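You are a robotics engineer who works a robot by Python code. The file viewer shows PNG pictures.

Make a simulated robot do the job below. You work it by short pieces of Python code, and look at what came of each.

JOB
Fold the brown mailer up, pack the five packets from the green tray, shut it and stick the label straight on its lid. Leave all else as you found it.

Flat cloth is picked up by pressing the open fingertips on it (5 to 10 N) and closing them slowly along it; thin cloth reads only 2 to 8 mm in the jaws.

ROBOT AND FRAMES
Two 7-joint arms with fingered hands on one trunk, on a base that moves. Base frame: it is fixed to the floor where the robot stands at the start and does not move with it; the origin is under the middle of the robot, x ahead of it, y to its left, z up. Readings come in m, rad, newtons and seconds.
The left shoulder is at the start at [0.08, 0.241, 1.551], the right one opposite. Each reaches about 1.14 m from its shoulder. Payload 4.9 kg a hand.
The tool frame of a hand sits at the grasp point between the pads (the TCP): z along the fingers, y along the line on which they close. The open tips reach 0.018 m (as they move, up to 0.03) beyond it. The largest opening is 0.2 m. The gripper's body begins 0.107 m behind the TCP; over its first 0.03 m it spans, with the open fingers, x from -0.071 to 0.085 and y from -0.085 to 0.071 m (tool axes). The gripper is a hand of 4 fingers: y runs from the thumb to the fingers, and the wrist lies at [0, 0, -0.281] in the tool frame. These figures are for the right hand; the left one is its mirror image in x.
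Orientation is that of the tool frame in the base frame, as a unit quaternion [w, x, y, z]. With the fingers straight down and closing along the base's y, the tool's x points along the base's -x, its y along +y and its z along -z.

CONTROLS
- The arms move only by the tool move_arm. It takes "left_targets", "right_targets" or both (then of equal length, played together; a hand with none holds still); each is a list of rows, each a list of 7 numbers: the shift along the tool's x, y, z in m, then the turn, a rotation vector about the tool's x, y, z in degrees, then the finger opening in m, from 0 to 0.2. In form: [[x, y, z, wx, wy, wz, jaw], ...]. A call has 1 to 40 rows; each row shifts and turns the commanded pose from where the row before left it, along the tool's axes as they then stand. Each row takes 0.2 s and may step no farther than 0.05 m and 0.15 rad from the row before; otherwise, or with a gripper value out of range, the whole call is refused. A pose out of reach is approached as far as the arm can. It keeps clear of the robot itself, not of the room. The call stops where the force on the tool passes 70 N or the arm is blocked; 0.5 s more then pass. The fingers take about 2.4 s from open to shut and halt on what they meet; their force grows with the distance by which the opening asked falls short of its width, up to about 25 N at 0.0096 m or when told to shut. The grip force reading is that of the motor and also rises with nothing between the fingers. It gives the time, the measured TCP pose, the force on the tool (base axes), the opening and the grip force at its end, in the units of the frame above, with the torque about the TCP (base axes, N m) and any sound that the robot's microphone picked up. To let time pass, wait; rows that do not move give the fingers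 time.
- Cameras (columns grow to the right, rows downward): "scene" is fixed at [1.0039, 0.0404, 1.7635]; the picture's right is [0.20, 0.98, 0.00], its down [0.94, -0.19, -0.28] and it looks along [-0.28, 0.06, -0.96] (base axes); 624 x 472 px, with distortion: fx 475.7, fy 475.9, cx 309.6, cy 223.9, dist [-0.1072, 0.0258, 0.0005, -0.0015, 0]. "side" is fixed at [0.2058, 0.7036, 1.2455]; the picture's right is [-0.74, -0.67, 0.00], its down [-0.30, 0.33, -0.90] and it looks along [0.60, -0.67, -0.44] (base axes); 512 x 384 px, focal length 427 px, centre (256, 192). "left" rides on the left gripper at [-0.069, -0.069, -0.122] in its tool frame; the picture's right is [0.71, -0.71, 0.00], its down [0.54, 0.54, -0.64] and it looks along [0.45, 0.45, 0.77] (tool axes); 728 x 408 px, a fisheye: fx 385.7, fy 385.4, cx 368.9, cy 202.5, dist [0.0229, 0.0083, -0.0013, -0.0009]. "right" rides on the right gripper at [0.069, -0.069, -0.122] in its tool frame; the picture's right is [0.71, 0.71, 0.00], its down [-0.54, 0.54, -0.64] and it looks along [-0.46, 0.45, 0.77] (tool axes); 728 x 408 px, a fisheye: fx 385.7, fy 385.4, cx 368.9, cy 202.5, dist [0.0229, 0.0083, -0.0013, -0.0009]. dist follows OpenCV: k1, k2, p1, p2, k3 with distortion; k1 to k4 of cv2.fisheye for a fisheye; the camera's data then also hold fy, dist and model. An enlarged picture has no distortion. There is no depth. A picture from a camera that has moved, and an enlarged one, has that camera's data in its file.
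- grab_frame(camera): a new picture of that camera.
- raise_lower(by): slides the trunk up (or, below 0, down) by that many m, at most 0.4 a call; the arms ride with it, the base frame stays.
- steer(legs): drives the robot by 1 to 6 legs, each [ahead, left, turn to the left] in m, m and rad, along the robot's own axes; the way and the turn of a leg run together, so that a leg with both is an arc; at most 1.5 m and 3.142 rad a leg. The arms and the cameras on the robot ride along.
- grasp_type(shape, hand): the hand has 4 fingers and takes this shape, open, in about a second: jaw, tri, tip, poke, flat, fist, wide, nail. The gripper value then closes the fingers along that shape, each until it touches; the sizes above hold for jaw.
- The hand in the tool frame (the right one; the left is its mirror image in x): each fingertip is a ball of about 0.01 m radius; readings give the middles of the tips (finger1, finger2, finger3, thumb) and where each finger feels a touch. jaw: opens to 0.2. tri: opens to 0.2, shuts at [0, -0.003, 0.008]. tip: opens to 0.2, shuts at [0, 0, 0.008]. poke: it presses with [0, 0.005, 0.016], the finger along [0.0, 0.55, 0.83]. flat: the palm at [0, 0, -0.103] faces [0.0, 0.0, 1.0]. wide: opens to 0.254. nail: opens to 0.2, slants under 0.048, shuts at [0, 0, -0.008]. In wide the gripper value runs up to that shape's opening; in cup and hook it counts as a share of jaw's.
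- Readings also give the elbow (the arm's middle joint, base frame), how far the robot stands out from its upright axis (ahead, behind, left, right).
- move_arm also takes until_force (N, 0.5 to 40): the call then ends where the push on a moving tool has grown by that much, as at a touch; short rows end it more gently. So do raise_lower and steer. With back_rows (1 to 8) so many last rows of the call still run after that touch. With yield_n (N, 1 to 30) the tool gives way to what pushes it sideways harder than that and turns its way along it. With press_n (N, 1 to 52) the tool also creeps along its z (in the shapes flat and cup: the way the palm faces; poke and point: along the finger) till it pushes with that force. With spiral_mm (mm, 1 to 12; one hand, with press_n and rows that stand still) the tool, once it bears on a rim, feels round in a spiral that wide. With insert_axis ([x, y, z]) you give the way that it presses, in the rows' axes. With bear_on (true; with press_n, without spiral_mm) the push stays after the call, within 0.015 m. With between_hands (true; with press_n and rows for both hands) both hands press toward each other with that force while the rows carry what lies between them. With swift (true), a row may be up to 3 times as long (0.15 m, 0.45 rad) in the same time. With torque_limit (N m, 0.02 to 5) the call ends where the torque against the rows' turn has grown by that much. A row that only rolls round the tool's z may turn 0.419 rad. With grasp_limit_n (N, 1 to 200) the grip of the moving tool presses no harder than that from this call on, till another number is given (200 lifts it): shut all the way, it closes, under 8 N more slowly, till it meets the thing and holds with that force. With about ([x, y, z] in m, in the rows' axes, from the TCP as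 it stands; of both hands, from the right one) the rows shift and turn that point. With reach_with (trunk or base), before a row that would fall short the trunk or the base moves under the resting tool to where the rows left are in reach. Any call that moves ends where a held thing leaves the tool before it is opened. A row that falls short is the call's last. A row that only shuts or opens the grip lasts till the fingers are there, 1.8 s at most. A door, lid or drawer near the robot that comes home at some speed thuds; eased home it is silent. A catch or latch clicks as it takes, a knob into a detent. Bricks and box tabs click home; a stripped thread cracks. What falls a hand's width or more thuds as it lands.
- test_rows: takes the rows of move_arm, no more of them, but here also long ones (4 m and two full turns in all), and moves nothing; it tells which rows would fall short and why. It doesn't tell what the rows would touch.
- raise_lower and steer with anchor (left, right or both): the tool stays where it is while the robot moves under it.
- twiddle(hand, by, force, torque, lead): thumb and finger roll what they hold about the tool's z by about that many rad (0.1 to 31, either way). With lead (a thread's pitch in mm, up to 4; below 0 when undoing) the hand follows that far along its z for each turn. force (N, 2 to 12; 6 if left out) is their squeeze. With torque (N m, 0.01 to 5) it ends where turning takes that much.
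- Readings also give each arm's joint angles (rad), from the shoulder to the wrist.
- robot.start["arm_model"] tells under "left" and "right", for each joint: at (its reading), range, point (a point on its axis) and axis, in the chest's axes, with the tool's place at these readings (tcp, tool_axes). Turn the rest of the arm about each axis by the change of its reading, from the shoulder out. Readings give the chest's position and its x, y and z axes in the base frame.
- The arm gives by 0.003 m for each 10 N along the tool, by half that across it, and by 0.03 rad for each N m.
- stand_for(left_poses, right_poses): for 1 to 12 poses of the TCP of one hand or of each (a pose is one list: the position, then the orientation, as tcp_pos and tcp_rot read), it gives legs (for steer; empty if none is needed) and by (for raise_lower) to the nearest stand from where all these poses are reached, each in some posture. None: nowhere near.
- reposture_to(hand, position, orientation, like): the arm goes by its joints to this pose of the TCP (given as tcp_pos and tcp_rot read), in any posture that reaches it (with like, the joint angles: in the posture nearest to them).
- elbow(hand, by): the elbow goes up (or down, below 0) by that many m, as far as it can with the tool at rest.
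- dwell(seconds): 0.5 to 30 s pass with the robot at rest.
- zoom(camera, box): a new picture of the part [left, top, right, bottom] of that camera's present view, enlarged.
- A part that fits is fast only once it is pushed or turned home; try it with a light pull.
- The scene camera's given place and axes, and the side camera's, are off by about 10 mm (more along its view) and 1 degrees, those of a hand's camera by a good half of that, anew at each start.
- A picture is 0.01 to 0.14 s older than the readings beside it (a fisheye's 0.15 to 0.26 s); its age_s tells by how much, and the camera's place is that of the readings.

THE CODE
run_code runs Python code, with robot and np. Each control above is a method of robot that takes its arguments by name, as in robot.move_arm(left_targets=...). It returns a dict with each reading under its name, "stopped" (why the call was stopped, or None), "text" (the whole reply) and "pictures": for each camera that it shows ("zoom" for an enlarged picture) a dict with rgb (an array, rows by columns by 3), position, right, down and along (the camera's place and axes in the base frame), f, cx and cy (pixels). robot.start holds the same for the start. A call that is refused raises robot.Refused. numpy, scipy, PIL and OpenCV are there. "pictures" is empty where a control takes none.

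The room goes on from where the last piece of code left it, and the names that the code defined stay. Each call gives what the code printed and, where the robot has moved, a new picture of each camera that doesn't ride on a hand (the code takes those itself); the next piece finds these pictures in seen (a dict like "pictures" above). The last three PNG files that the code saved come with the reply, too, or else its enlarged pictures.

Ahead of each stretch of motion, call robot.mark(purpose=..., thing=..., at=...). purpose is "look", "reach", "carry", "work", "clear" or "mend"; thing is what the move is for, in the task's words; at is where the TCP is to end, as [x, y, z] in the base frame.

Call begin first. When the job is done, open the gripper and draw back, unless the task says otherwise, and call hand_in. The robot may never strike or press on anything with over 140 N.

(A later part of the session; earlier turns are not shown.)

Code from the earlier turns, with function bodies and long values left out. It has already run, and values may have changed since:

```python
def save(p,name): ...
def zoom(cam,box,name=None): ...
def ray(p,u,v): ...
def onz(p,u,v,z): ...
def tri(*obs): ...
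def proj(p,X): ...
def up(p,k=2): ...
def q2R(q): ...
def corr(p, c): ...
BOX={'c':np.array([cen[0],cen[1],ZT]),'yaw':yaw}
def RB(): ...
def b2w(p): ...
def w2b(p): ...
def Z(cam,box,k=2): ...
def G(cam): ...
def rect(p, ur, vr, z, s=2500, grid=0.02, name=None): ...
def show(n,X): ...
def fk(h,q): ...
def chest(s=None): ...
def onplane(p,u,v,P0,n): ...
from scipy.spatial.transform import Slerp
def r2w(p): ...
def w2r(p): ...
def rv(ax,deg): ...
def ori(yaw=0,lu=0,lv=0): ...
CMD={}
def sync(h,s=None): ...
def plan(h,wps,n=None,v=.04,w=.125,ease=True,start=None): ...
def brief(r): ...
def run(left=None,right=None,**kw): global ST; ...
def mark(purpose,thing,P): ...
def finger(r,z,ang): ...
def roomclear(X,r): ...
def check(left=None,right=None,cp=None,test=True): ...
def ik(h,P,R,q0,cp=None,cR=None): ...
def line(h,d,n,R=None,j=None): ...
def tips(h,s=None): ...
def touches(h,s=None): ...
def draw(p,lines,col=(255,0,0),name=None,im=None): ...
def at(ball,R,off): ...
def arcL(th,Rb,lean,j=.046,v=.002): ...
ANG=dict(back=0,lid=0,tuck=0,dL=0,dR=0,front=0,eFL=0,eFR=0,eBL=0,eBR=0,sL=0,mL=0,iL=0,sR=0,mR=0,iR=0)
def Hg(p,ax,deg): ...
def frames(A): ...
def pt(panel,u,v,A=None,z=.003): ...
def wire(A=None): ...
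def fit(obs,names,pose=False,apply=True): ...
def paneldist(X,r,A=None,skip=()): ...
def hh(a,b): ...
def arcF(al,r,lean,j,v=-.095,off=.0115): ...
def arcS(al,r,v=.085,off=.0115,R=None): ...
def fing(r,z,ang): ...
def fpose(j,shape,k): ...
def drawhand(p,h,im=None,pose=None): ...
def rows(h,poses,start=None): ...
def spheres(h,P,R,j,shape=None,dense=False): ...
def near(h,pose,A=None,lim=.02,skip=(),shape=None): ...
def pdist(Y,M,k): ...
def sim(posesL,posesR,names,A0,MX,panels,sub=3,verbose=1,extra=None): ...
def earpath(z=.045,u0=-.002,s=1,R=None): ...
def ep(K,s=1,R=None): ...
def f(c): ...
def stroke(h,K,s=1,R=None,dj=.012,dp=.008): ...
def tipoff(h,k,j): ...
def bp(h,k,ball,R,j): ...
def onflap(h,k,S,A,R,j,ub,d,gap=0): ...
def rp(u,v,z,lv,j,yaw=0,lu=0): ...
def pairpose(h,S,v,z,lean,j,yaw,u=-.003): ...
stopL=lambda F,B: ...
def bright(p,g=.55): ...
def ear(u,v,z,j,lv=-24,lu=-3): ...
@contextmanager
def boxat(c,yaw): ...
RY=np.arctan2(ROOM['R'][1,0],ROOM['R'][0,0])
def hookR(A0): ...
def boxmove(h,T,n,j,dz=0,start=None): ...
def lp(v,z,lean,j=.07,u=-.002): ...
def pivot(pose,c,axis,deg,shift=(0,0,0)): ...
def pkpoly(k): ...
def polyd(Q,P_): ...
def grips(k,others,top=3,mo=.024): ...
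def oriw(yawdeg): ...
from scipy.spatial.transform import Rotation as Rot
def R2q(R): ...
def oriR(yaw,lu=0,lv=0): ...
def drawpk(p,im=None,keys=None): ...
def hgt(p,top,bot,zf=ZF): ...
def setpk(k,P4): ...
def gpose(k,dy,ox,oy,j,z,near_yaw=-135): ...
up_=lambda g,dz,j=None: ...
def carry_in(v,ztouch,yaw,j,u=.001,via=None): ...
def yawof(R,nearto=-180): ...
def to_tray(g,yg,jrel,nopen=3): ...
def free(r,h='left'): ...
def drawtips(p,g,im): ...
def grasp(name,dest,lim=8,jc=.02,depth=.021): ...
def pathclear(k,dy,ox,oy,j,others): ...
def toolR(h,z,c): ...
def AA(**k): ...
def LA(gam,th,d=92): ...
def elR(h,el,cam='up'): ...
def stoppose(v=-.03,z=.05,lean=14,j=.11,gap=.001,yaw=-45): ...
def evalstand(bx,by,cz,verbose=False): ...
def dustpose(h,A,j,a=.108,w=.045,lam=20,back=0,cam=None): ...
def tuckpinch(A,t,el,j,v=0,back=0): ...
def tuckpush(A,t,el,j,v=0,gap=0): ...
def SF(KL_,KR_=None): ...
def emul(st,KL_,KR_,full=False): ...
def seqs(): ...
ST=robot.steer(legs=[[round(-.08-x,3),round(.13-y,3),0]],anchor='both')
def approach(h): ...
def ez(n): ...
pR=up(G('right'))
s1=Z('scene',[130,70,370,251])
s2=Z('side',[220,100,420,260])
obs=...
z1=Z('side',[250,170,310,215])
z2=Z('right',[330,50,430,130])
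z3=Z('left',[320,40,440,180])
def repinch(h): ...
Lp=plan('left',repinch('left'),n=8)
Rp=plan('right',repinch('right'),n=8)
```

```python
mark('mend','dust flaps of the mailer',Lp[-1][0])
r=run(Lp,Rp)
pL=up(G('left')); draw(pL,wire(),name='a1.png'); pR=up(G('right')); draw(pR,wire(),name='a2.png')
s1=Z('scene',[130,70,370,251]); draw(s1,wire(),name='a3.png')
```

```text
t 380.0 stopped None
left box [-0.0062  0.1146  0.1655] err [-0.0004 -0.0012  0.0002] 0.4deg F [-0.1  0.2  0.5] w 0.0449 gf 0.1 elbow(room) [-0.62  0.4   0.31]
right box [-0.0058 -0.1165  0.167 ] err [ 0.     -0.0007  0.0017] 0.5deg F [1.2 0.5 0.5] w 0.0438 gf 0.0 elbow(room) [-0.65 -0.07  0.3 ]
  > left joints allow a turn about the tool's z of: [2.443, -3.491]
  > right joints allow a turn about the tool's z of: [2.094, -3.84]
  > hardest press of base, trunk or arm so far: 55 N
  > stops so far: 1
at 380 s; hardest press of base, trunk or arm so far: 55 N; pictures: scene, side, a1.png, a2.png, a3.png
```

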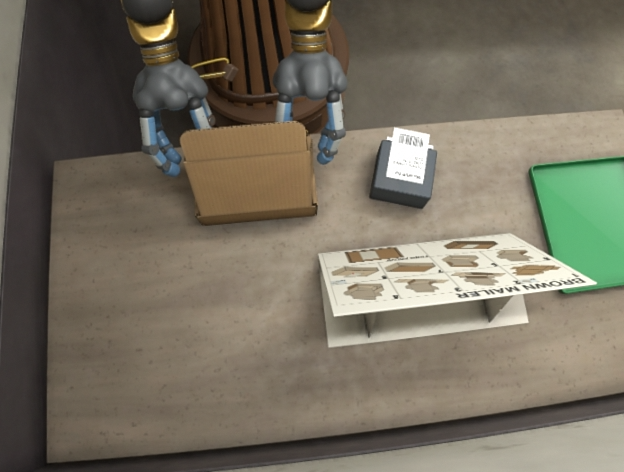

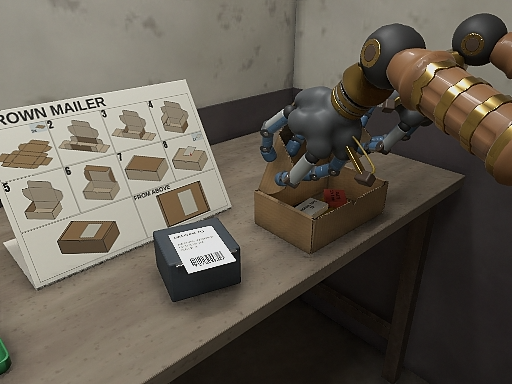

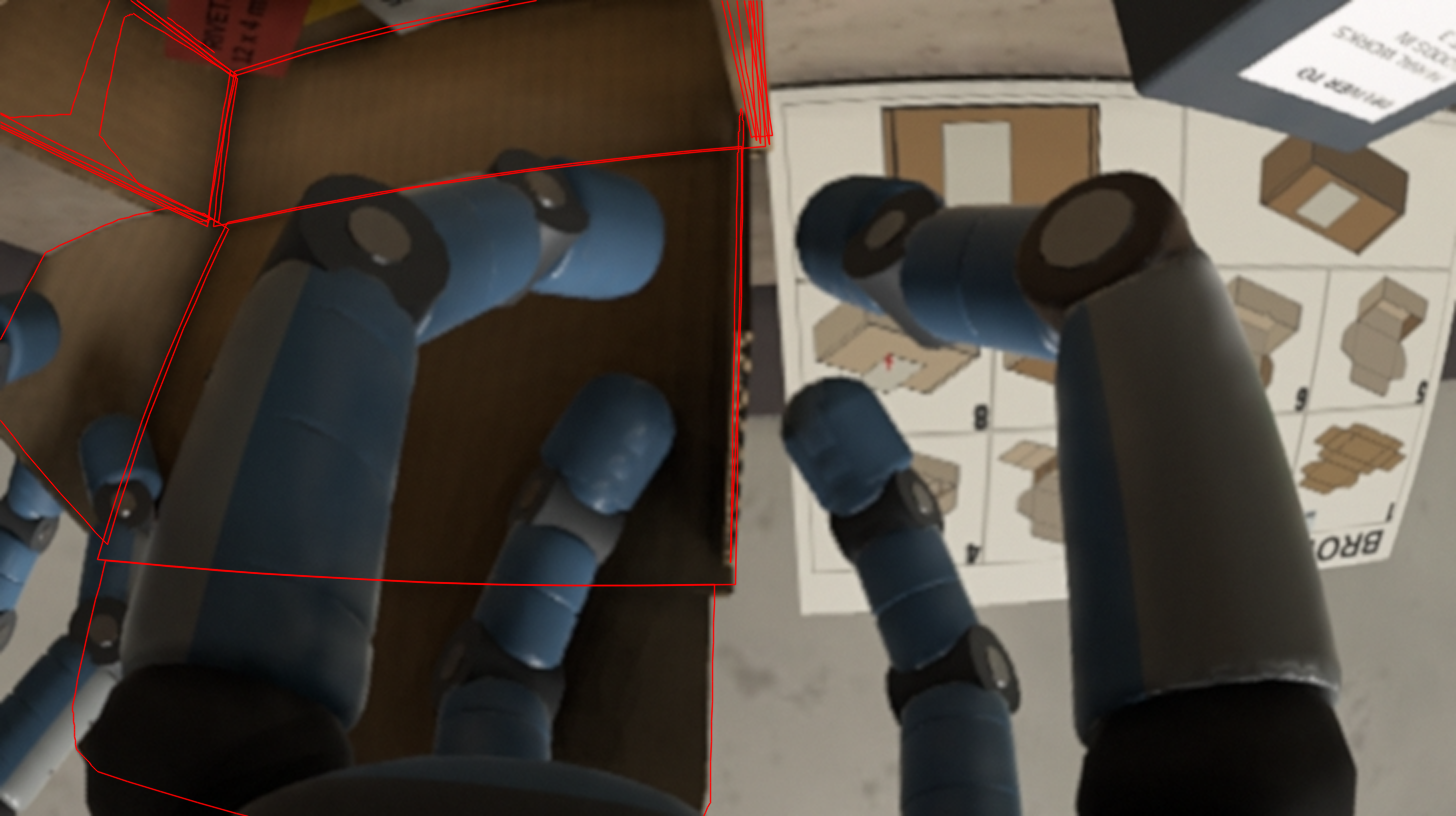

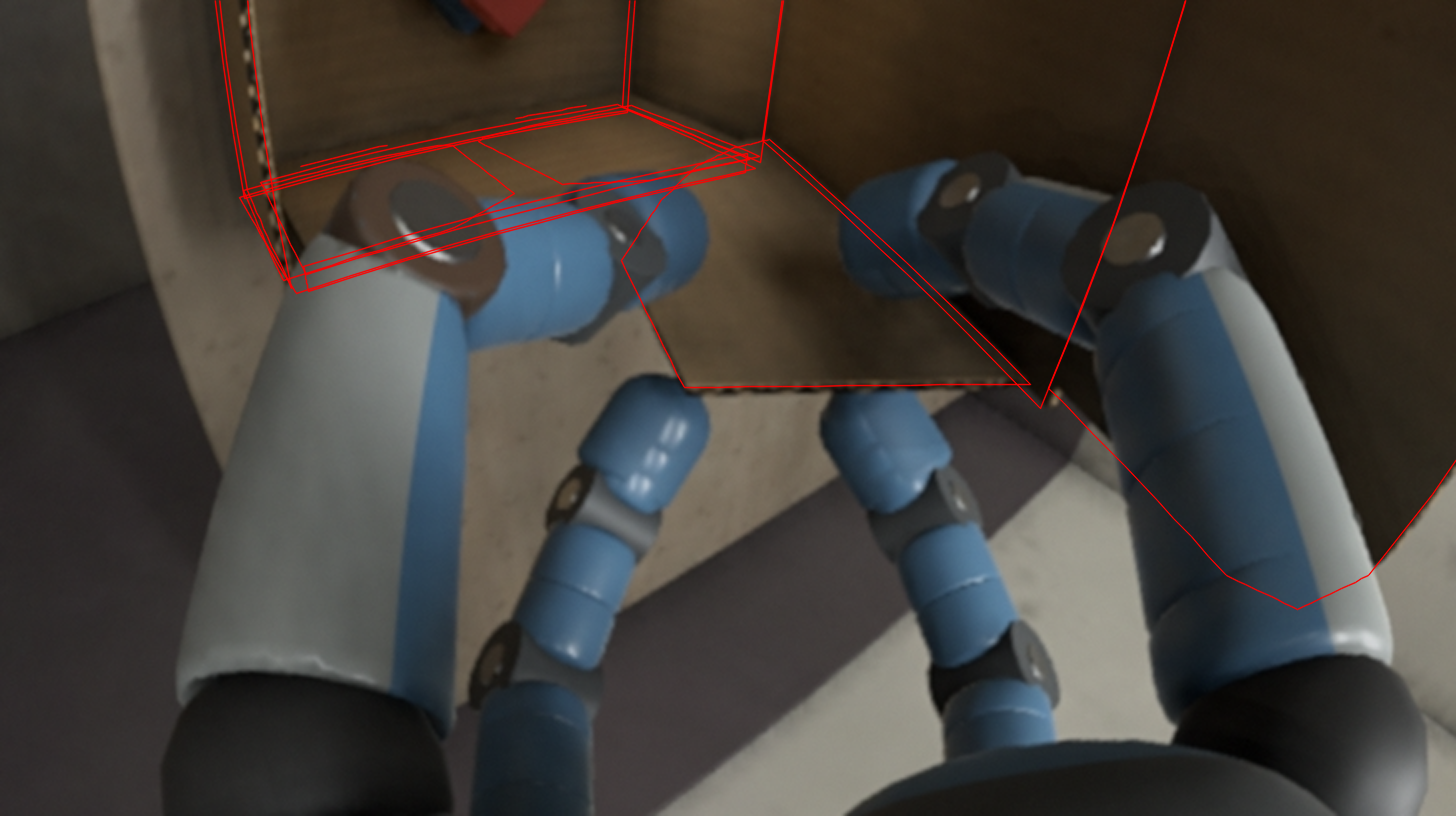

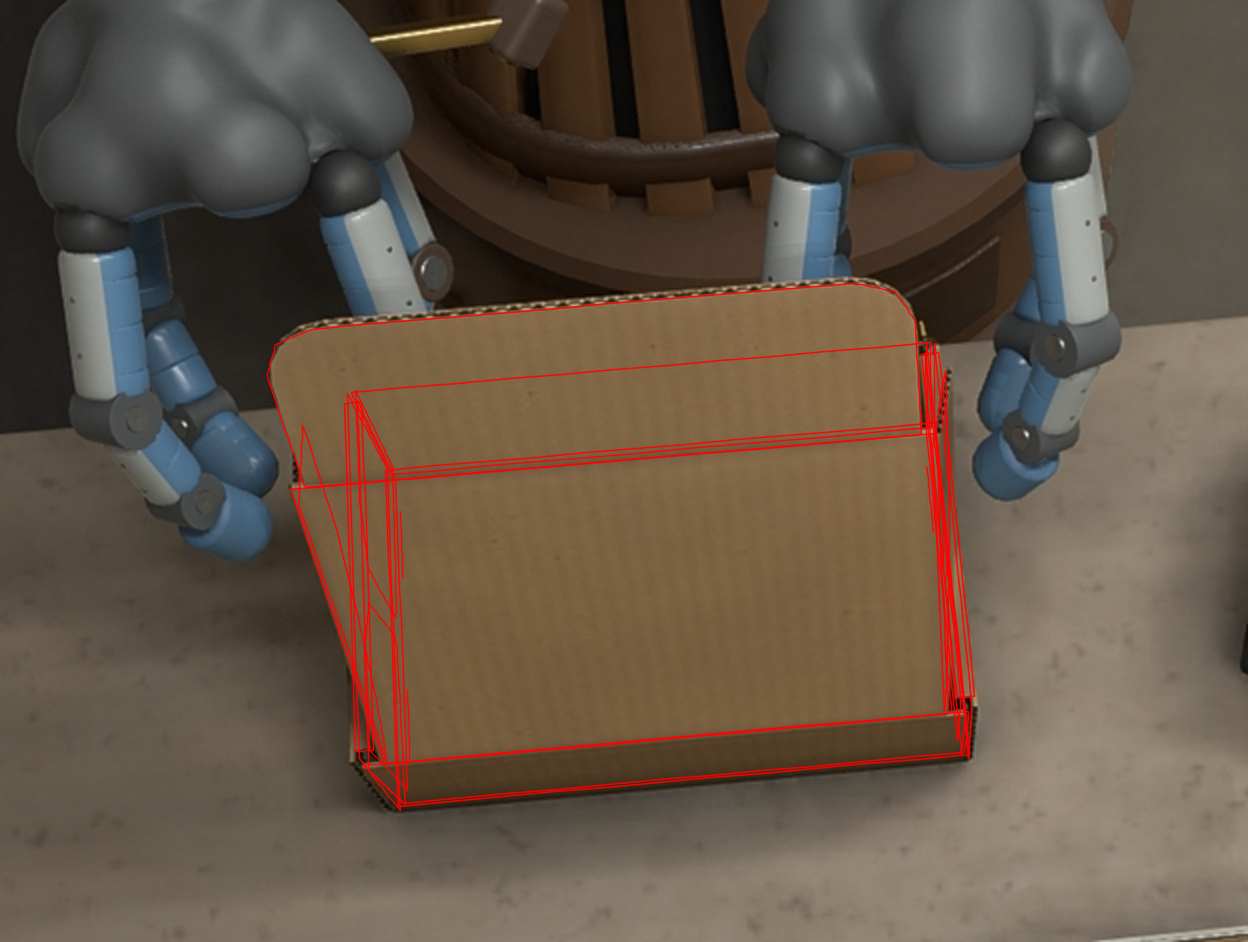

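```python
r=run(line('left',[0,0,0],1,j=0),line('right',[0,0,0],1,j=0),grasp_limit_n=12)
l0=ANG['lid']; l1=138-ANG['back']
As=[AA(dL=d,dR=d) for d in(89,95)]+[AA(lid=l0+(l1-l0)*t,dL=98-5*t*t,dR=98-5*t*t) for t in np.r_[.04,.17,.36,.57,.77,.92,1]]
Lp=[dustpose('left',A,0) for A in As]; Rp=[dustpose('right',A,0) for A in As]
check(Lp,Rp,test=False)
if r['left_gripper_force']>8 and r['right_gripper_force']>8:
    mark('work','lid of the mailer',Lp[-1][0]); r=run(Lp,Rp)
    if not r['stopped']: ANG.update(As[-1])
pR=up(G('right')); draw(pR,wire(),name='a1.png')
s1=Z('scene',[130,70,370,251]); draw(s1,wire(),name='a2.png')
s2=Z('side',[220,100,420,260]); draw(s2,wire(),name='a3.png')
```

```text
t 382.4 stopped None
left box [-0.0066  0.1142  0.1651] err [-0.0008 -0.0015 -0.0002] 0.2deg F [0.9 1.  0.2] w 0.0085 gf 8.7 elbow(room) [-0.62  0.4   0.31]
right box [-0.0065 -0.1165  0.1676] err [-0.0007 -0.0006  0.0023] 0.5deg F [ 0.7 -0.2 -0.2] w 0.0075 gf 8.3 elbow(room) [-0.65 -0.07  0.3 ]
  > left_mean force: [0.08, 0.37, 0.04]
  > left_touch: [[-0.0051, -0.0012, 0.0072], [0.0013, 0.0053, 0.0076], [0.007, 0.003, 0.0072], [-0.0049, -0.0104, 0.0073]]
  > right_mean force: [0.14, 0.21, 0.11]
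  > right_touch: [[0.0066, 0.001, 0.0077], [0.0029, 0.0072, 0.0069], [-0.0079, -0.0033, 0.007], [-0.0021, -0.0059, 0.0077]]
  > left joints allow a turn about the tool's z of: [2.443, -3.491]
  > right joints allow a turn about the tool's z of: [2.094, -3.84]
  > hardest press of base, trunk or arm so far: 55 N
  > stops so far: 1
rows 9 {'hands': (0.015, 2)}
  q end {'left': array([-0.56, -0.09, -0.02,  1.57, -0.97, -0.55,  0.34]), 'right': array([-0.11, -0.28, -0.05,  1.74, -0.78, -0.39,  1.67])}
t 384.7 stopped None
left box [-0.037   0.1054  0.1175] err [-0.0011 -0.002  -0.0007] 0.5deg F [1.  1.3 0.9] w 0.0086 gf 9.1 elbow(room) [-0.71  0.41  0.3 ]
right box [-0.0368 -0.108   0.1199] err [-0.0008 -0.0004  0.0017] 0.6deg F [-2.  -0.8  2.1] w 0.0076 gf 9.3 elbow(room) [-0.73 -0.09  0.31]
  > left_touch: [[-0.0047, -0.001, 0.008], [0.0013, 0.0061, 0.0083], [0.0072, 0.0045, 0.0069], [-0.0048, -0.0088, 0.0063]]
  > right_touch: [[0.0063, 0.0029, 0.0077], [0.0035, 0.0068, 0.0065], [-0.007, -0.0039, 0.007], [-0.0019, -0.0069, 0.0082]]
  > left joints allow a turn about the tool's z of: [3.316, -2.793]
  > right joints allow a turn about the tool's z of: [1.571, -5.585]
  > hardest press of base, trunk or arm so far: 55 N
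  > stops so far: 1
at 385 s; hardest press of base, trunk or arm so far: 55 N; pictures: scene, side, a1.png, a2.png, a3.png
```

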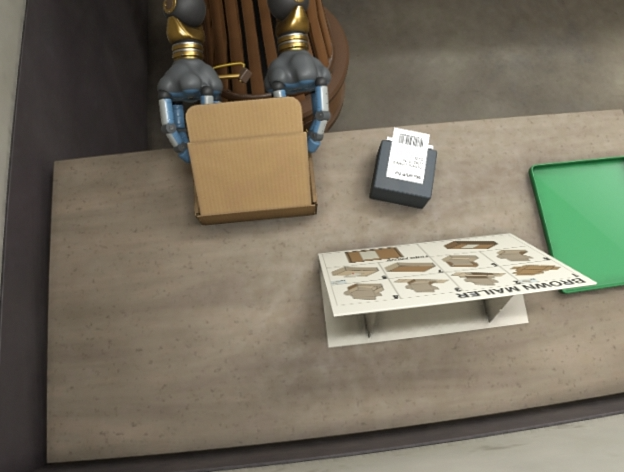

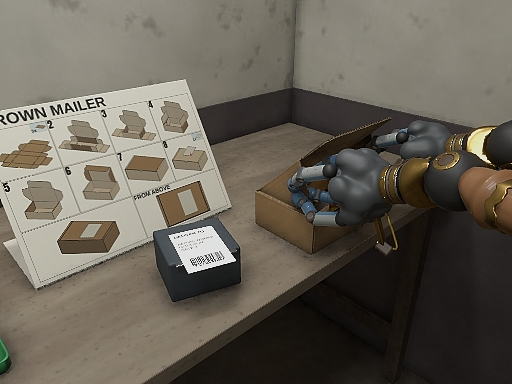

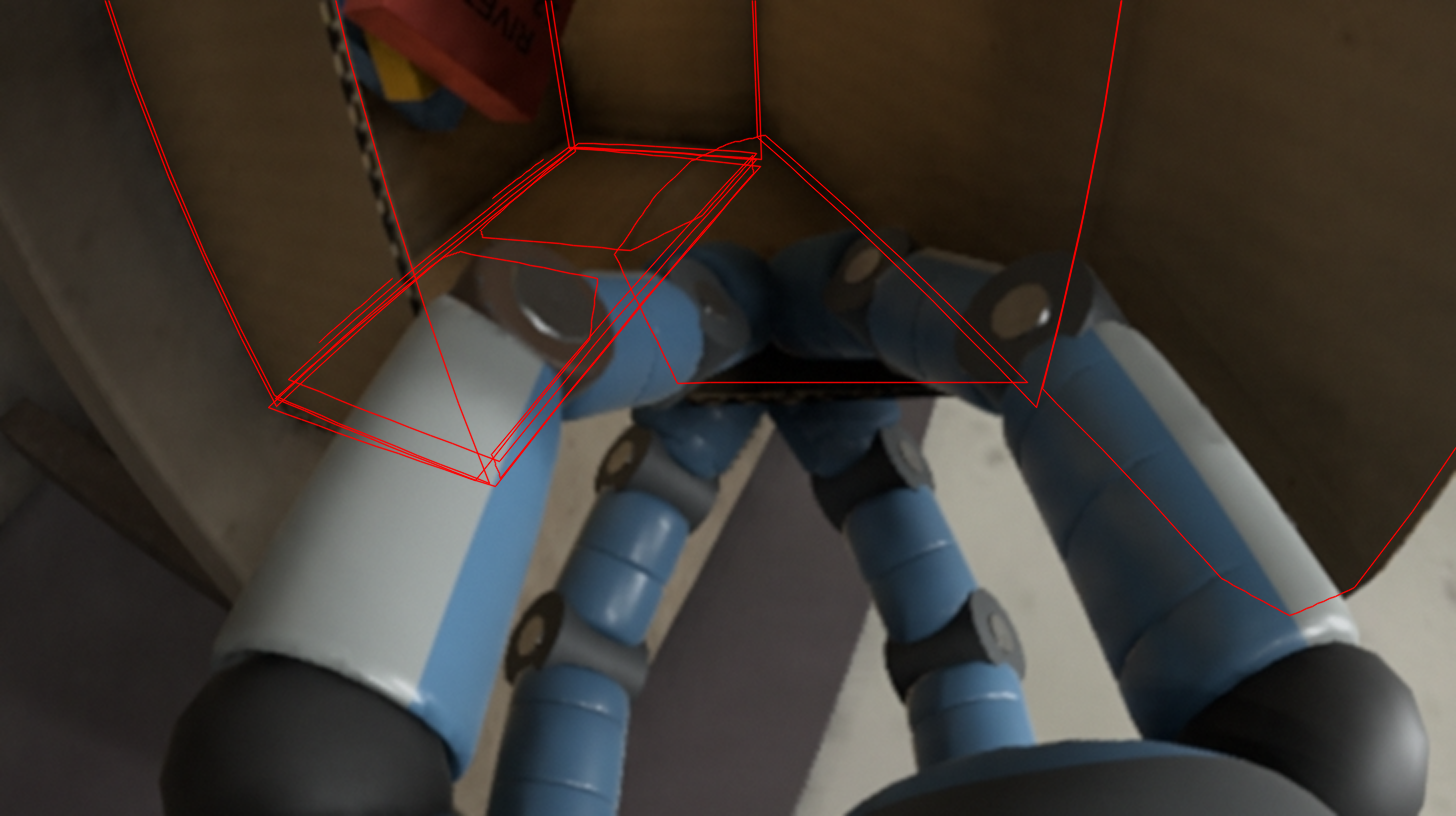

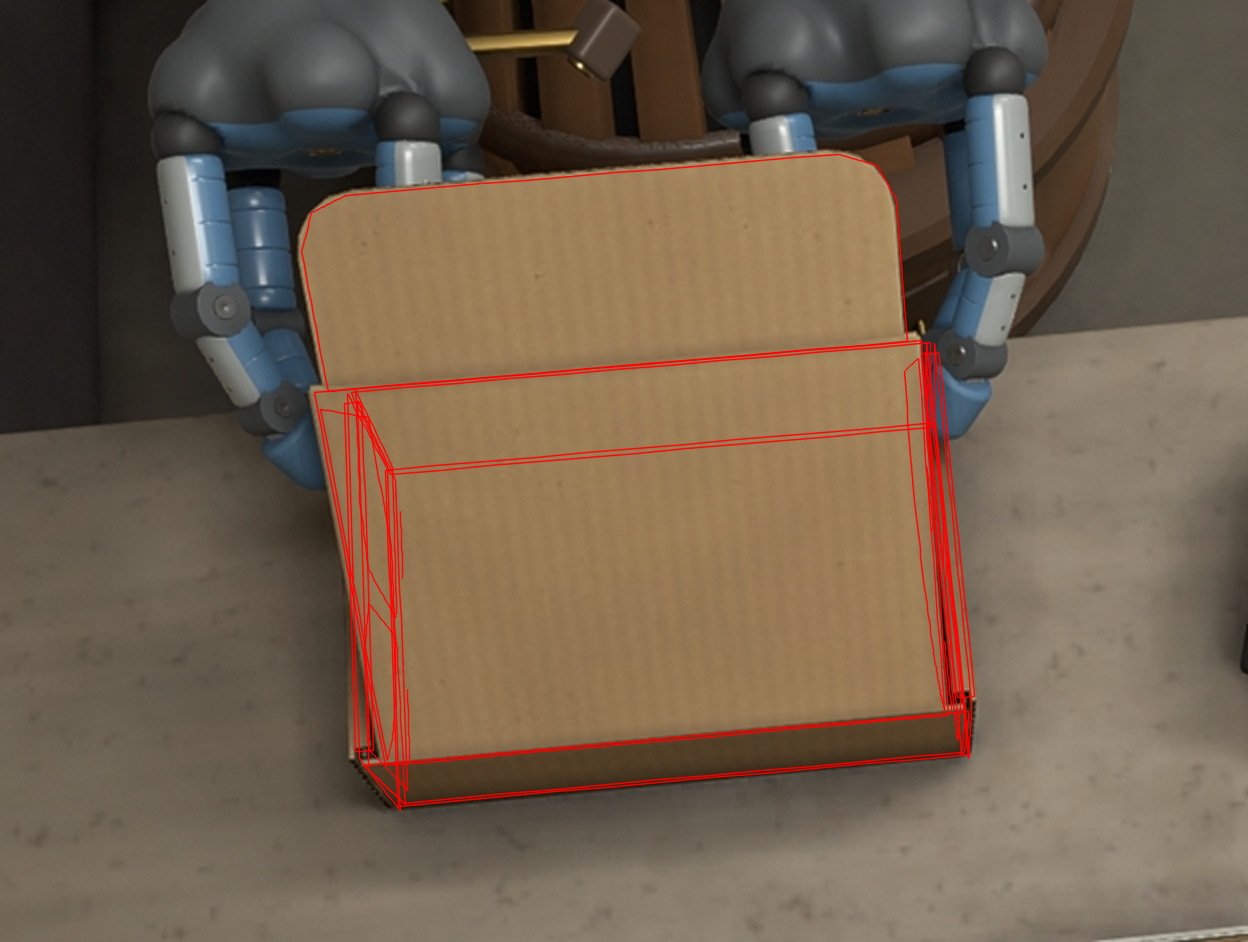

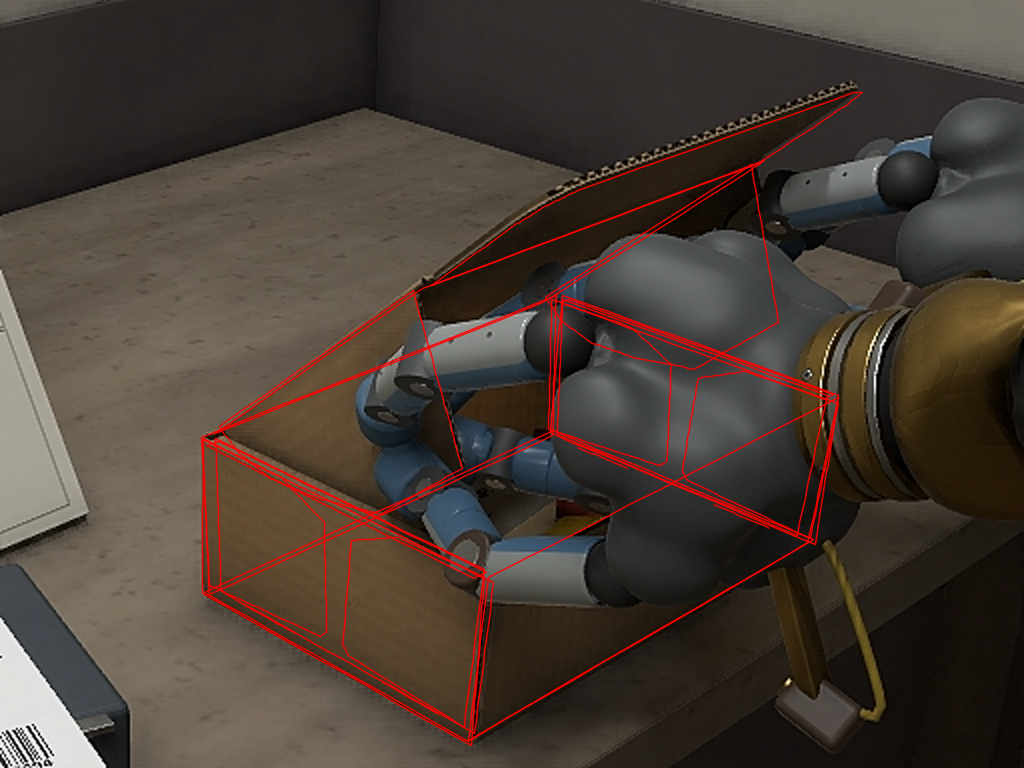

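```python
ANG['lid']-=1.0; ANG['tuck']=1.0
GAM=lambda A=None:180-(A or ANG)['back']-(A or ANG)['lid']
VT=.025; TP=.055
sync('left'); P0,R0,_=CMD['left']; ax=R0[:,2]
pre=tuckpinch(ANG,TP,GAM()-1,.05,VT,back=.04); sl=Slerp([0,1],Rot.from_matrix([R0,pre[1]]))
O=[(P0,R0,.027)]
W=[(P0-ax*.05+[0,0,.002],R0,.027),(b2w([-.125,.10,.16]),sl(.2).as_matrix(),.035),(b2w([-.14,.07,.215]),sl(.6).as_matrix(),.05),(b2w([-.122,VT+.005,.252]),sl(.93).as_matrix(),.05),pre]
Lp=plan('left',W,start=O[0],w=.14)
for p in O+Lp: print(np.round(w2b(p[0]),3),near('left',p,lim=.012))
check(O+Lp,None)
```

```text
[-0.037  0.105  0.117] {'front': (0.009, 'f1pip'), 'tuck': (0.008, 'f2pip'), 'dL': (0.002, 'thtip'), 'sL': (0.009, 'thtip'), 'mL': (0.009, 'thtip'), 'iL': (0.01, 'thtip')}
[-0.056  0.105  0.126] {'dL': (0.003, 'f3tip')}
[-0.073  0.105  0.133] {}
[-0.088  0.104  0.14 ] {}
[-0.102  0.102  0.147] {}
[-0.116  0.101  0.153] {}
[-0.125  0.1    0.16 ] {}
[-0.131  0.098  0.17 ] {}
[-0.135  0.092  0.182] {}
[-0.139  0.085  0.194] {}
[-0.14   0.076  0.206] {}
[-0.14   0.069  0.217] {}
[-0.138  0.06   0.228] {}
[-0.135  0.051  0.238] {}
[-0.131  0.043  0.246] {}
[-0.127  0.036  0.25 ] {}
[-0.123  0.031  0.252] {}
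[-0.116  0.027  0.251] {}
[-0.105  0.025  0.248] {}
rows 19 {'hands': (0.026, 0)}
  q end {'left': array([-0.76, -0.  ,  0.01,  1.99, -0.48, -1.3 , -1.75]), 'right': array([-0.18, -0.27,  0.  ,  1.74, -0.79, -0.41,  1.7 ])}
  test: every row is in reach
left fingertips at the last pose, as now bent (base frame): [[0.533, 0.063, 1.018], [0.53, 0.049, 1.018], [0.541, 0.047, 1.031], [0.544, 0.065, 1.031]]
at 385 s; hardest press of base, trunk or arm so far: 55 N; pictures: scene, side
```

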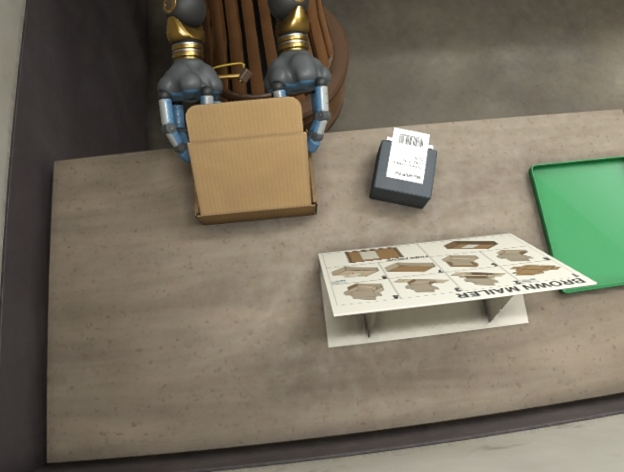

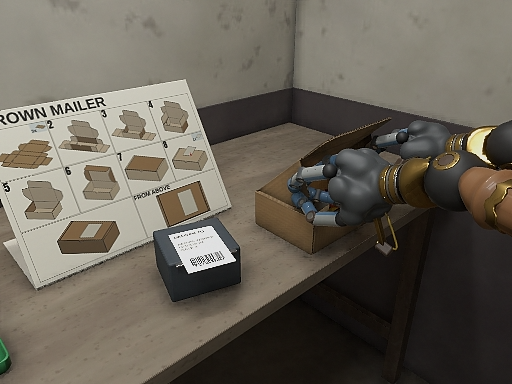

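```python
mark('clear','dust flaps of the mailer',P0)
r=run(O)
s2=Z('side',[220,100,420,260]); draw(s2,wire(),name='a3.png')
```

```text
t 386.2 stopped None
left box [-0.0369  0.105   0.1176] err [ 0.     -0.0004  0.0001] 0.1deg F [-0.1 -1.2  0.4] w 0.0261 gf 0.0 elbow(room) [-0.71  0.41  0.3 ]
right box [-0.0369 -0.1084  0.1203] err [-0.0009 -0.0008  0.0021] 0.5deg F [-0.8 -0.8  2. ] w 0.0068 gf 11.9 elbow(room) [-0.73 -0.09  0.31]
  > left_mean force: [0.03, 0.47, 0.79]
  > right_mean force: [-0.87, -0.62, 1.22]
  > right_touch: [[0.0071, 0.0015, 0.0079], [0.0038, 0.0073, 0.0062], [-0.0089, -0.0036, 0.007], [-0.0015, -0.0048, 0.0081]]
  > left joints allow a turn about the tool's z of: [3.316, -2.793]
  > hardest press of base, trunk or arm so far: 55 N
  > stops so far: 1
at 386 s; hardest press of base, trunk or arm so far: 55 N; pictures: scene, side, a3.png
```

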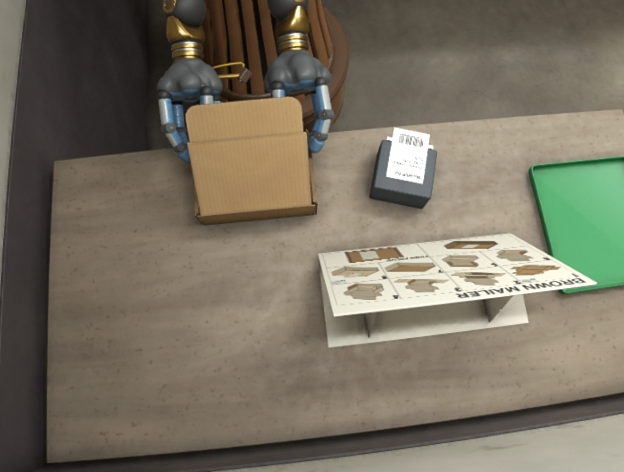

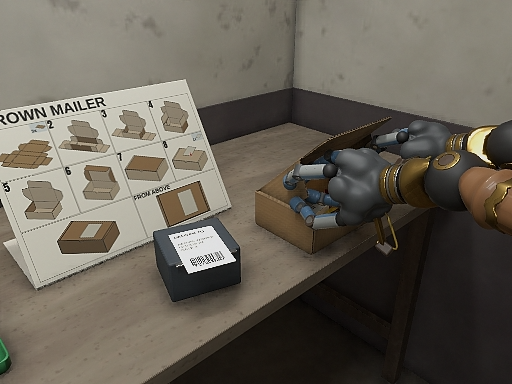

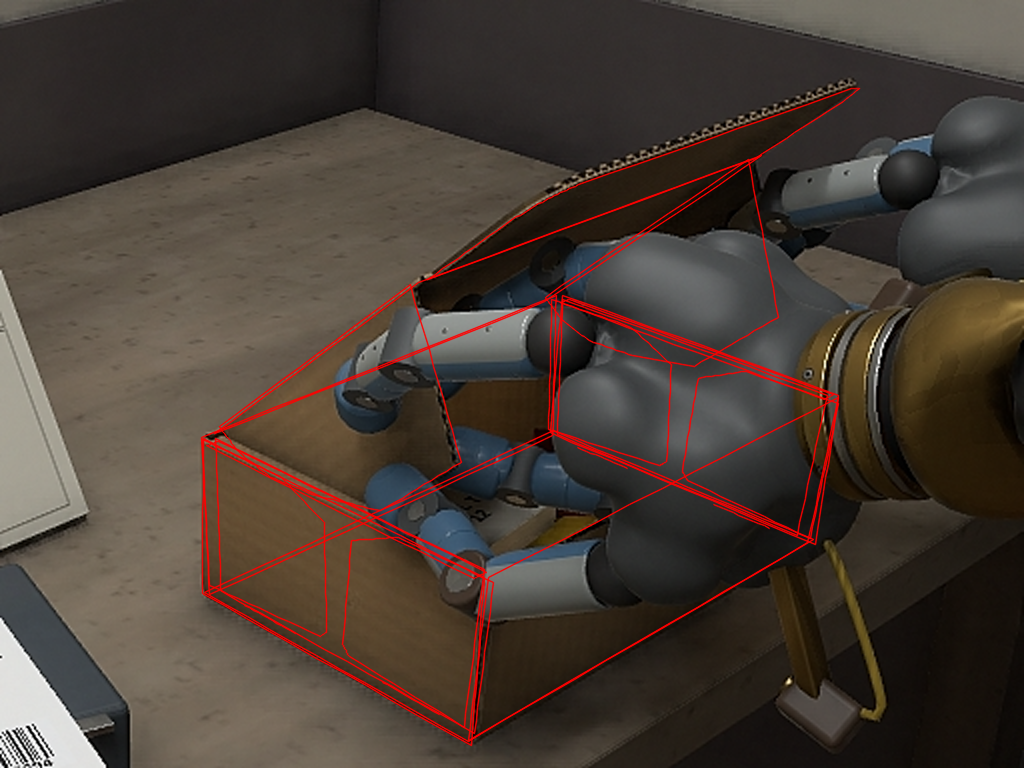

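```python
W[0]=(P0-ax*.05+[0,0,.001]+RB()@[0,.004,0],R0,.027)
Lp=plan('left',W,w=.14)
mark('reach','tuck of the lid',tuckpinch(ANG,TP,GAM()-1,0,VT)[0])
r=run(Lp)
pL=up(G('left')); draw(pL,wire(),name='a1.png')
s1=Z('scene',[130,70,370,251]); draw(s1,wire(),name='a2.png')
s2=Z('side',[220,100,420,260]); draw(s2,wire(),name='a3.png')
```

```text
t 390.3 stopped None
left box [-0.104   0.0263  0.2485] err [0.0007 0.0012 0.001 ] 0.6deg F [0.  0.6 0. ] w 0.0488 gf 0.1 elbow(room) [-0.67  0.4   0.3 ]
right box [-0.0357 -0.1088  0.1195] err [ 0.0002 -0.0013  0.0013] 0.6deg F [ 1.1 -0.2  1.3] w 0.0081 gf 11.5 elbow(room) [-0.73 -0.09  0.31]
  > right_touch: [[0.007, 0.0021, 0.0081], [0.0039, 0.0063, 0.0069], [-0.0086, -0.0039, 0.006], [-0.0003, -0.0048, 0.0065]]
  > left joints allow a turn about the tool's z of: [1.222, -4.712]
  > hardest press of base, trunk or arm so far: 55 N
  > stops so far: 1
at 390 s; hardest press of base, trunk or arm so far: 55 N; pictures: scene, side, a1.png, a2.png, a3.png
```

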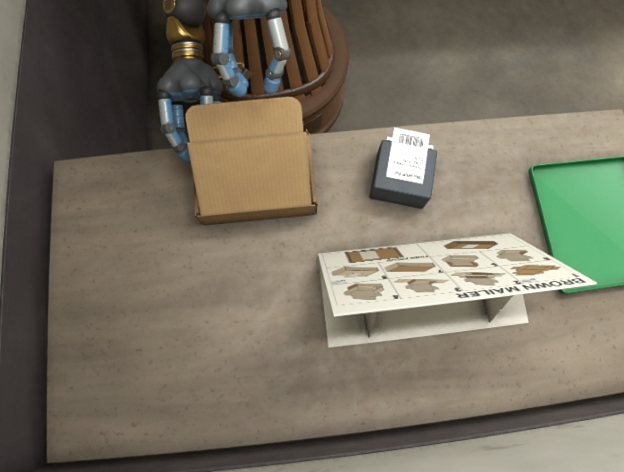

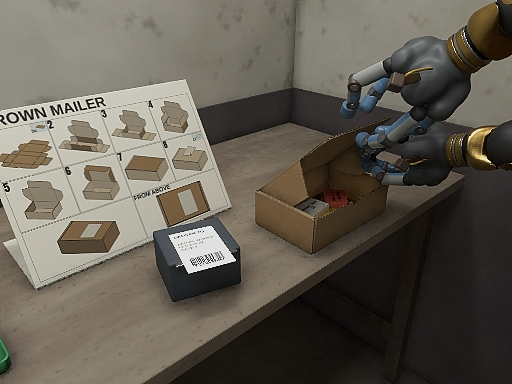

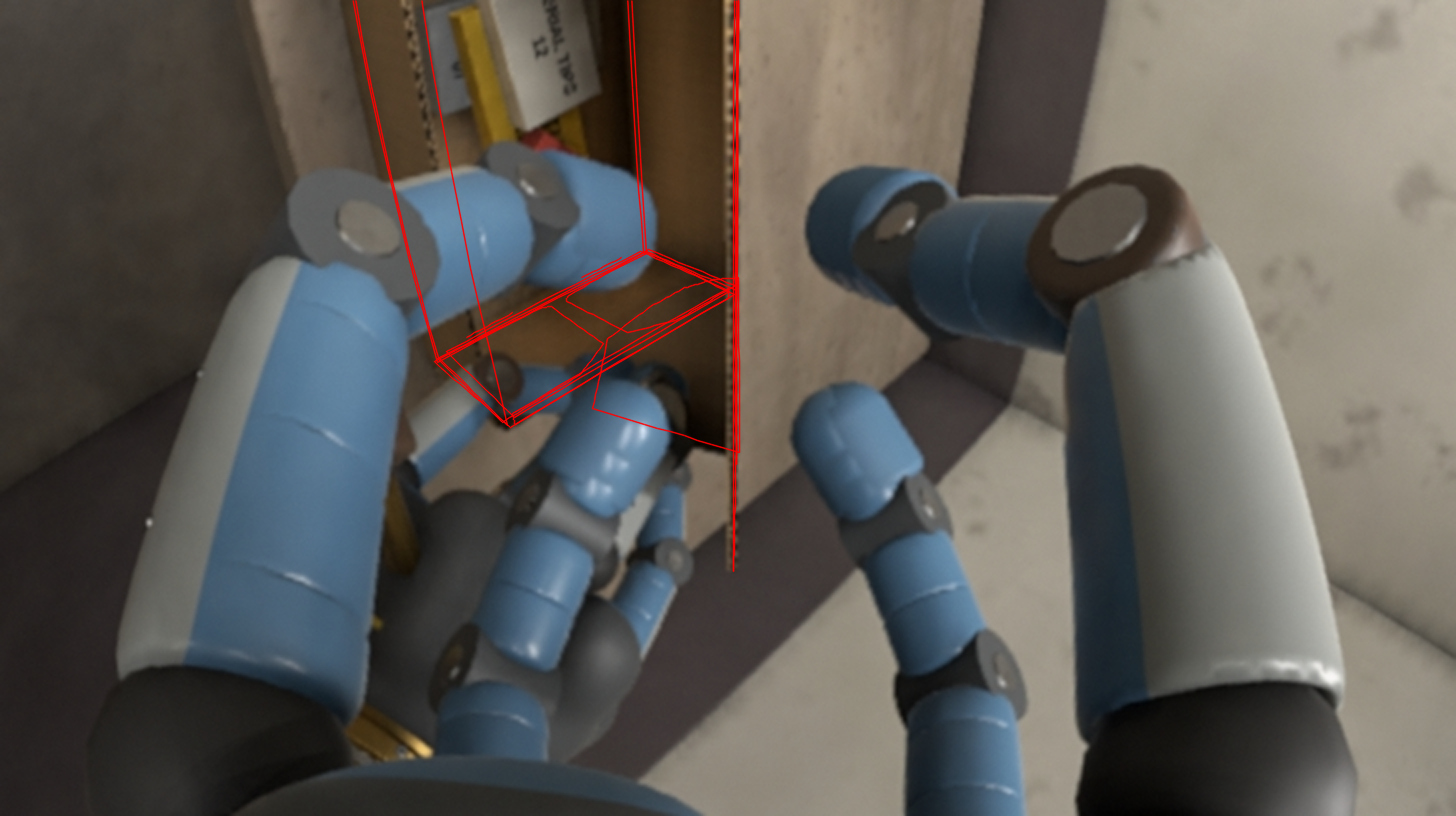

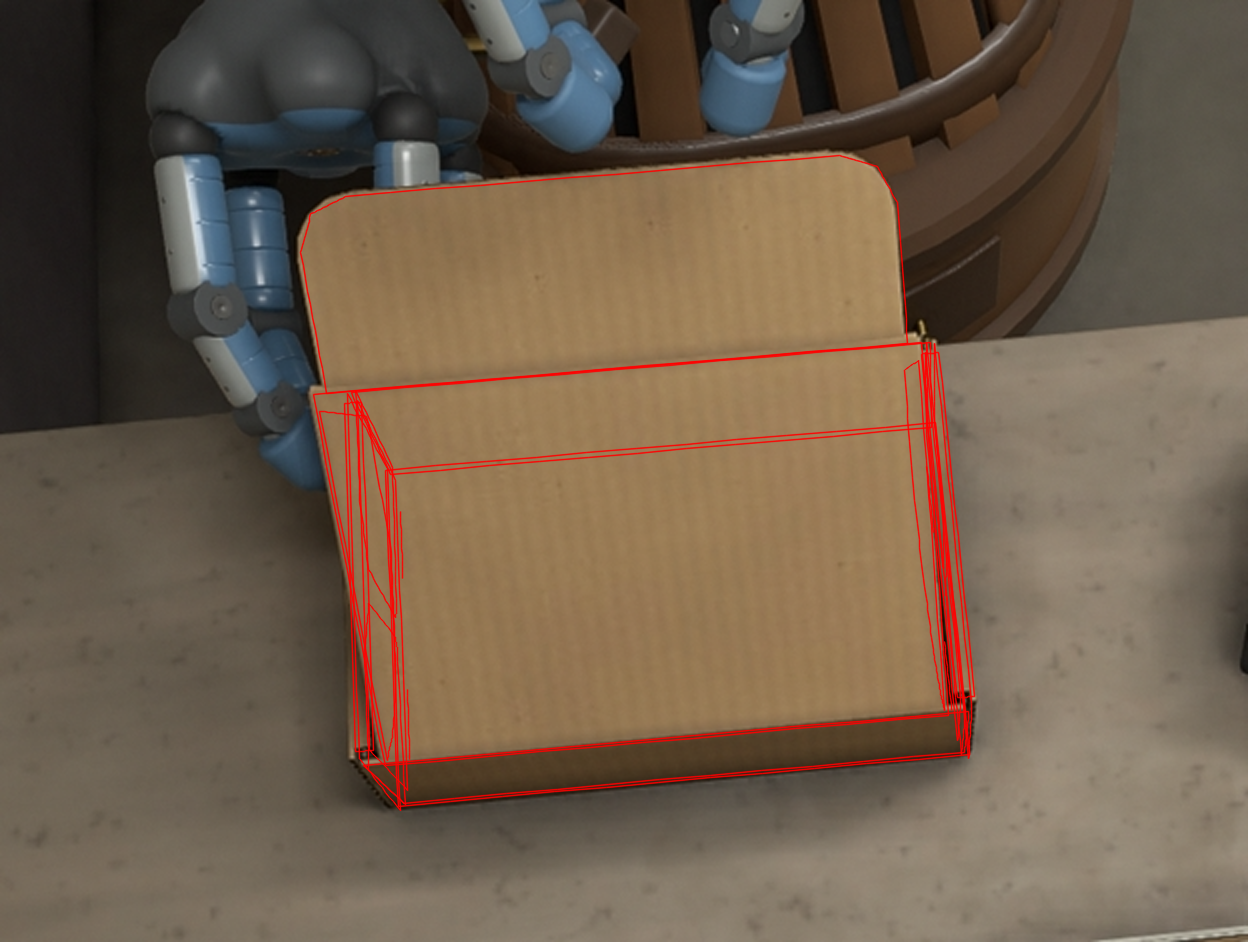

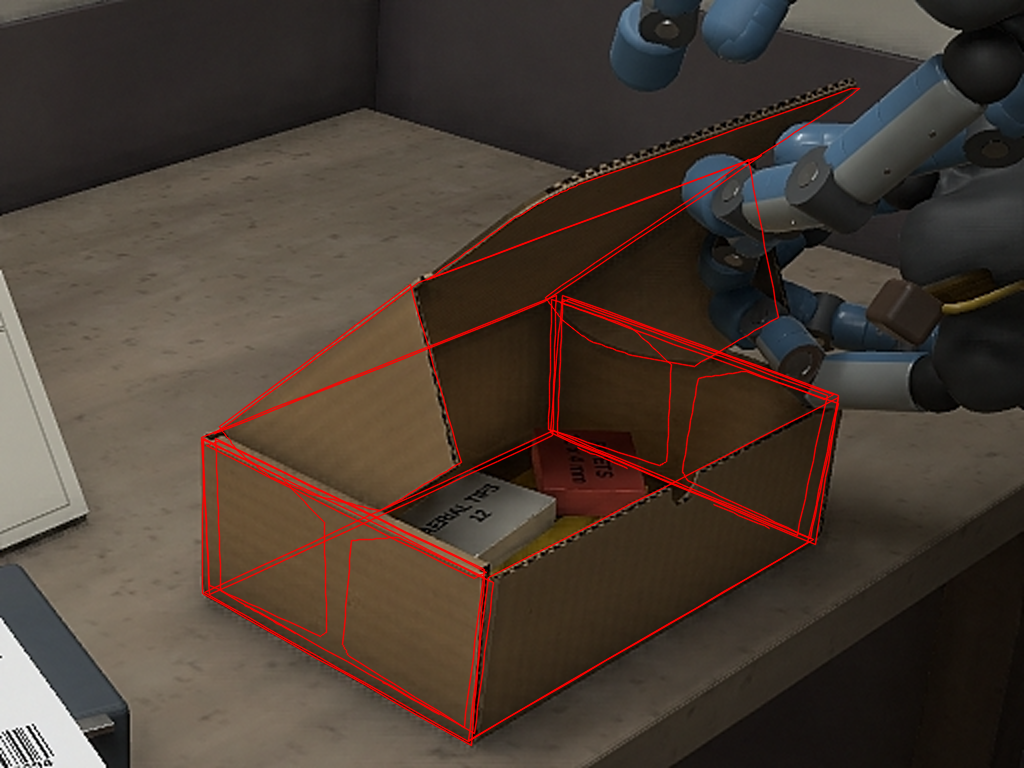

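```python
Lp=plan('left',[tuckpinch(ANG,TP,GAM()-1,.036,VT)],n=4)
r=run(Lp); mark('work','tuck of the lid',CMD['left'][0])
r=run(line('left',[0,0,0],1,j=0),grasp_limit_n=14); print(r['left_fingertips'])
sync('right'); P0,R0,_=CMD['right']; ax=R0[:,2]
JH=.09
def holdpose(dz=0,v=.1245): return pairpose('right','R',v,.079+.011+dz,24,JH,-135,u=0.0)
hp=holdpose(.012); sl=Slerp([0,1],Rot.from_matrix([R0,hp[1]])); hb=w2b(hp[0]); print(hb)
O=[(P0,R0,.027)]
W=[(P0-ax*.048+RB()@[0,-.003,.001],R0,.027),(b2w([-.09,-.15,.145]),sl(.12).as_matrix(),.04),(b2w([-.06,-.195,.14]),sl(.5).as_matrix(),.07),(b2w([-.012,hb[1]-.018,hb[2]+.018]),sl(.92).as_matrix(),JH),hp]
Rp=plan('right',W,start=O[0],w=.13)
q=ST['right_joint angles']
for p in O+Rp:
    q,e,pts=ik('right',p[0],p[1],q); print(np.round(w2b(p[0]),3),np.round(w2r(pts[3]),2),np.round(q[:3],2),near('right',p,lim=.012))
check(None,O+Rp)
pL=up(G('left')); draw(pL,wire(),name='a1.png')
```

```text
t 391.6 stopped None
left box [-0.0746  0.0264  0.2218] err [0.0005 0.0014 0.0011] 0.6deg F [ 0.1 -0.1  1. ] w 0.0403 gf 8.8 elbow(room) [-0.65  0.39  0.3 ]
right box [-0.0356 -0.1087  0.1194] err [ 0.0003 -0.0012  0.0012] 0.6deg F [ 1.  -0.5  1.3] w 0.0084 gf 8.1 elbow(room) [-0.73 -0.09  0.31]
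  > right_touch: [[0.0068, 0.0019, 0.0064], [0.004, 0.0077, 0.0063], [-0.009, -0.0046, 0.0058], [-0.0021, -0.0046, 0.0066]]
  > left joints allow a turn about the tool's z of: [1.222, -4.712]
  > hardest press of base, trunk or arm so far: 55 N
  > stops so far: 1
t 394.1 stopped None
left box [-0.0748  0.0264  0.2216] err [0.0003 0.0014 0.0009] 0.5deg F [1.7 0.1 0.4] w 0.0049 gf 13.7 elbow(room) [-0.65  0.39  0.3 ]
right box [-0.0354 -0.1087  0.1196] err [ 0.0005 -0.0012  0.0014] 0.6deg F [-1.   0.6  3.2] w 0.0084 gf 12.0 elbow(room) [-0.73 -0.09  0.31]
  > left_mean force: [0.48, 0.07, 0.16]
  > left_touch: [[-0.0062, -0.0006, 0.0075], [0.0025, 0.0067, 0.0076], [0.0055, 0.0025, 0.0067], [-0.0028, -0.0069, 0.0082]]
  > right_mean force: [-0.37, -0.4, 1.48]
  > right_touch: [[0.0064, 0.0017, 0.0064], [0.0038, 0.0072, 0.0061], [-0.008, -0.0036, 0.0062], [-0.0024, -0.0055, 0.0071]]
  > left joints allow a turn about the tool's z of: [1.222, -4.712]
  > hardest press of base, trunk or arm so far: 55 N
  > stops so far: 1
[[-0.0127, 0.0012, 0.0078], [0.0004, 0.0121, 0.0078], [0.0117, -0.0004, 0.0069], [0.0004, -0.0113, 0.0088]]
[-0.     -0.1633  0.0935]
[-0.035 -0.109  0.12 ] [-0.73 -0.09  0.31] [-0.26 -0.28  0.07] {'front': (0.01, 'thpip'), 'tuck': (0.006, 'f1pip'), 'dR': (0.003, 'f1tip'), 'sR': (0.011, 'f3tip'), 'mR': (0.011, 'f3tip')}
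[-0.057 -0.109  0.129] [-0.75 -0.1   0.31] [-0.25 -0.33  0.04] {'dR': (0.003, 'f1tip')}
[-0.076 -0.11   0.136] [-0.77 -0.1   0.32] [-0.24 -0.37  0.02] {}
[-0.087 -0.122  0.142] [-0.78 -0.12  0.32] [-0.31 -0.4   0.1 ] {}
[-0.09  -0.151  0.145] [-0.78 -0.14  0.33] [-0.4  -0.42  0.24] {}
[-0.085 -0.168  0.145] [-0.76 -0.13  0.32] [-0.38 -0.39  0.32] {}
[-0.076 -0.184  0.143] [-0.74 -0.11  0.31] [-0.26 -0.31  0.34] {}
[-0.066 -0.194  0.141] [-0.7  -0.08  0.3 ] [-0.1 -0.2  0.3] {}
[-0.056 -0.194  0.139] [-0.65 -0.07  0.3 ] [ 0.03 -0.09  0.22] {}
[-0.045 -0.192  0.134] [-0.6  -0.07  0.3 ] [0.12 0.01 0.16] {}
[-0.035 -0.19   0.128] [-0.56 -0.07  0.31] [0.19 0.11 0.11] {}
[-0.024 -0.186  0.121] [-0.53 -0.08  0.32] [0.22 0.19 0.07] {}
[-0.015 -0.183  0.114] [-0.5  -0.08  0.33] [0.24 0.25 0.04] {}
[-0.008 -0.177  0.106] [-0.48 -0.09  0.34] [0.25 0.31 0.03] {}
[-0.    -0.163  0.093] [-0.46 -0.09  0.35] [0.24 0.36 0.01] {'lid': (0.004, 'f1d2'), 'dR': (0.003, 'f1tip')}
rows 15 {'hands': (0.029, 0)}
  q end {'left': array([-0.71,  0.04, -0.  ,  1.89, -0.46, -1.22, -1.75]), 'right': array([ 0.24,  0.36,  0.01,  1.31,  0.41, -1.72,  0.7 ])}
  test: every row is in reach
right fingertips at the last pose, as now bent (base frame): [[0.622, -0.135, 0.871], [0.621, -0.151, 0.865], [0.603, -0.15, 0.864], [0.607, -0.134, 0.87]]
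at 394 s; hardest press of base, trunk or arm so far: 55 N; pictures: scene, side, a1.png
```

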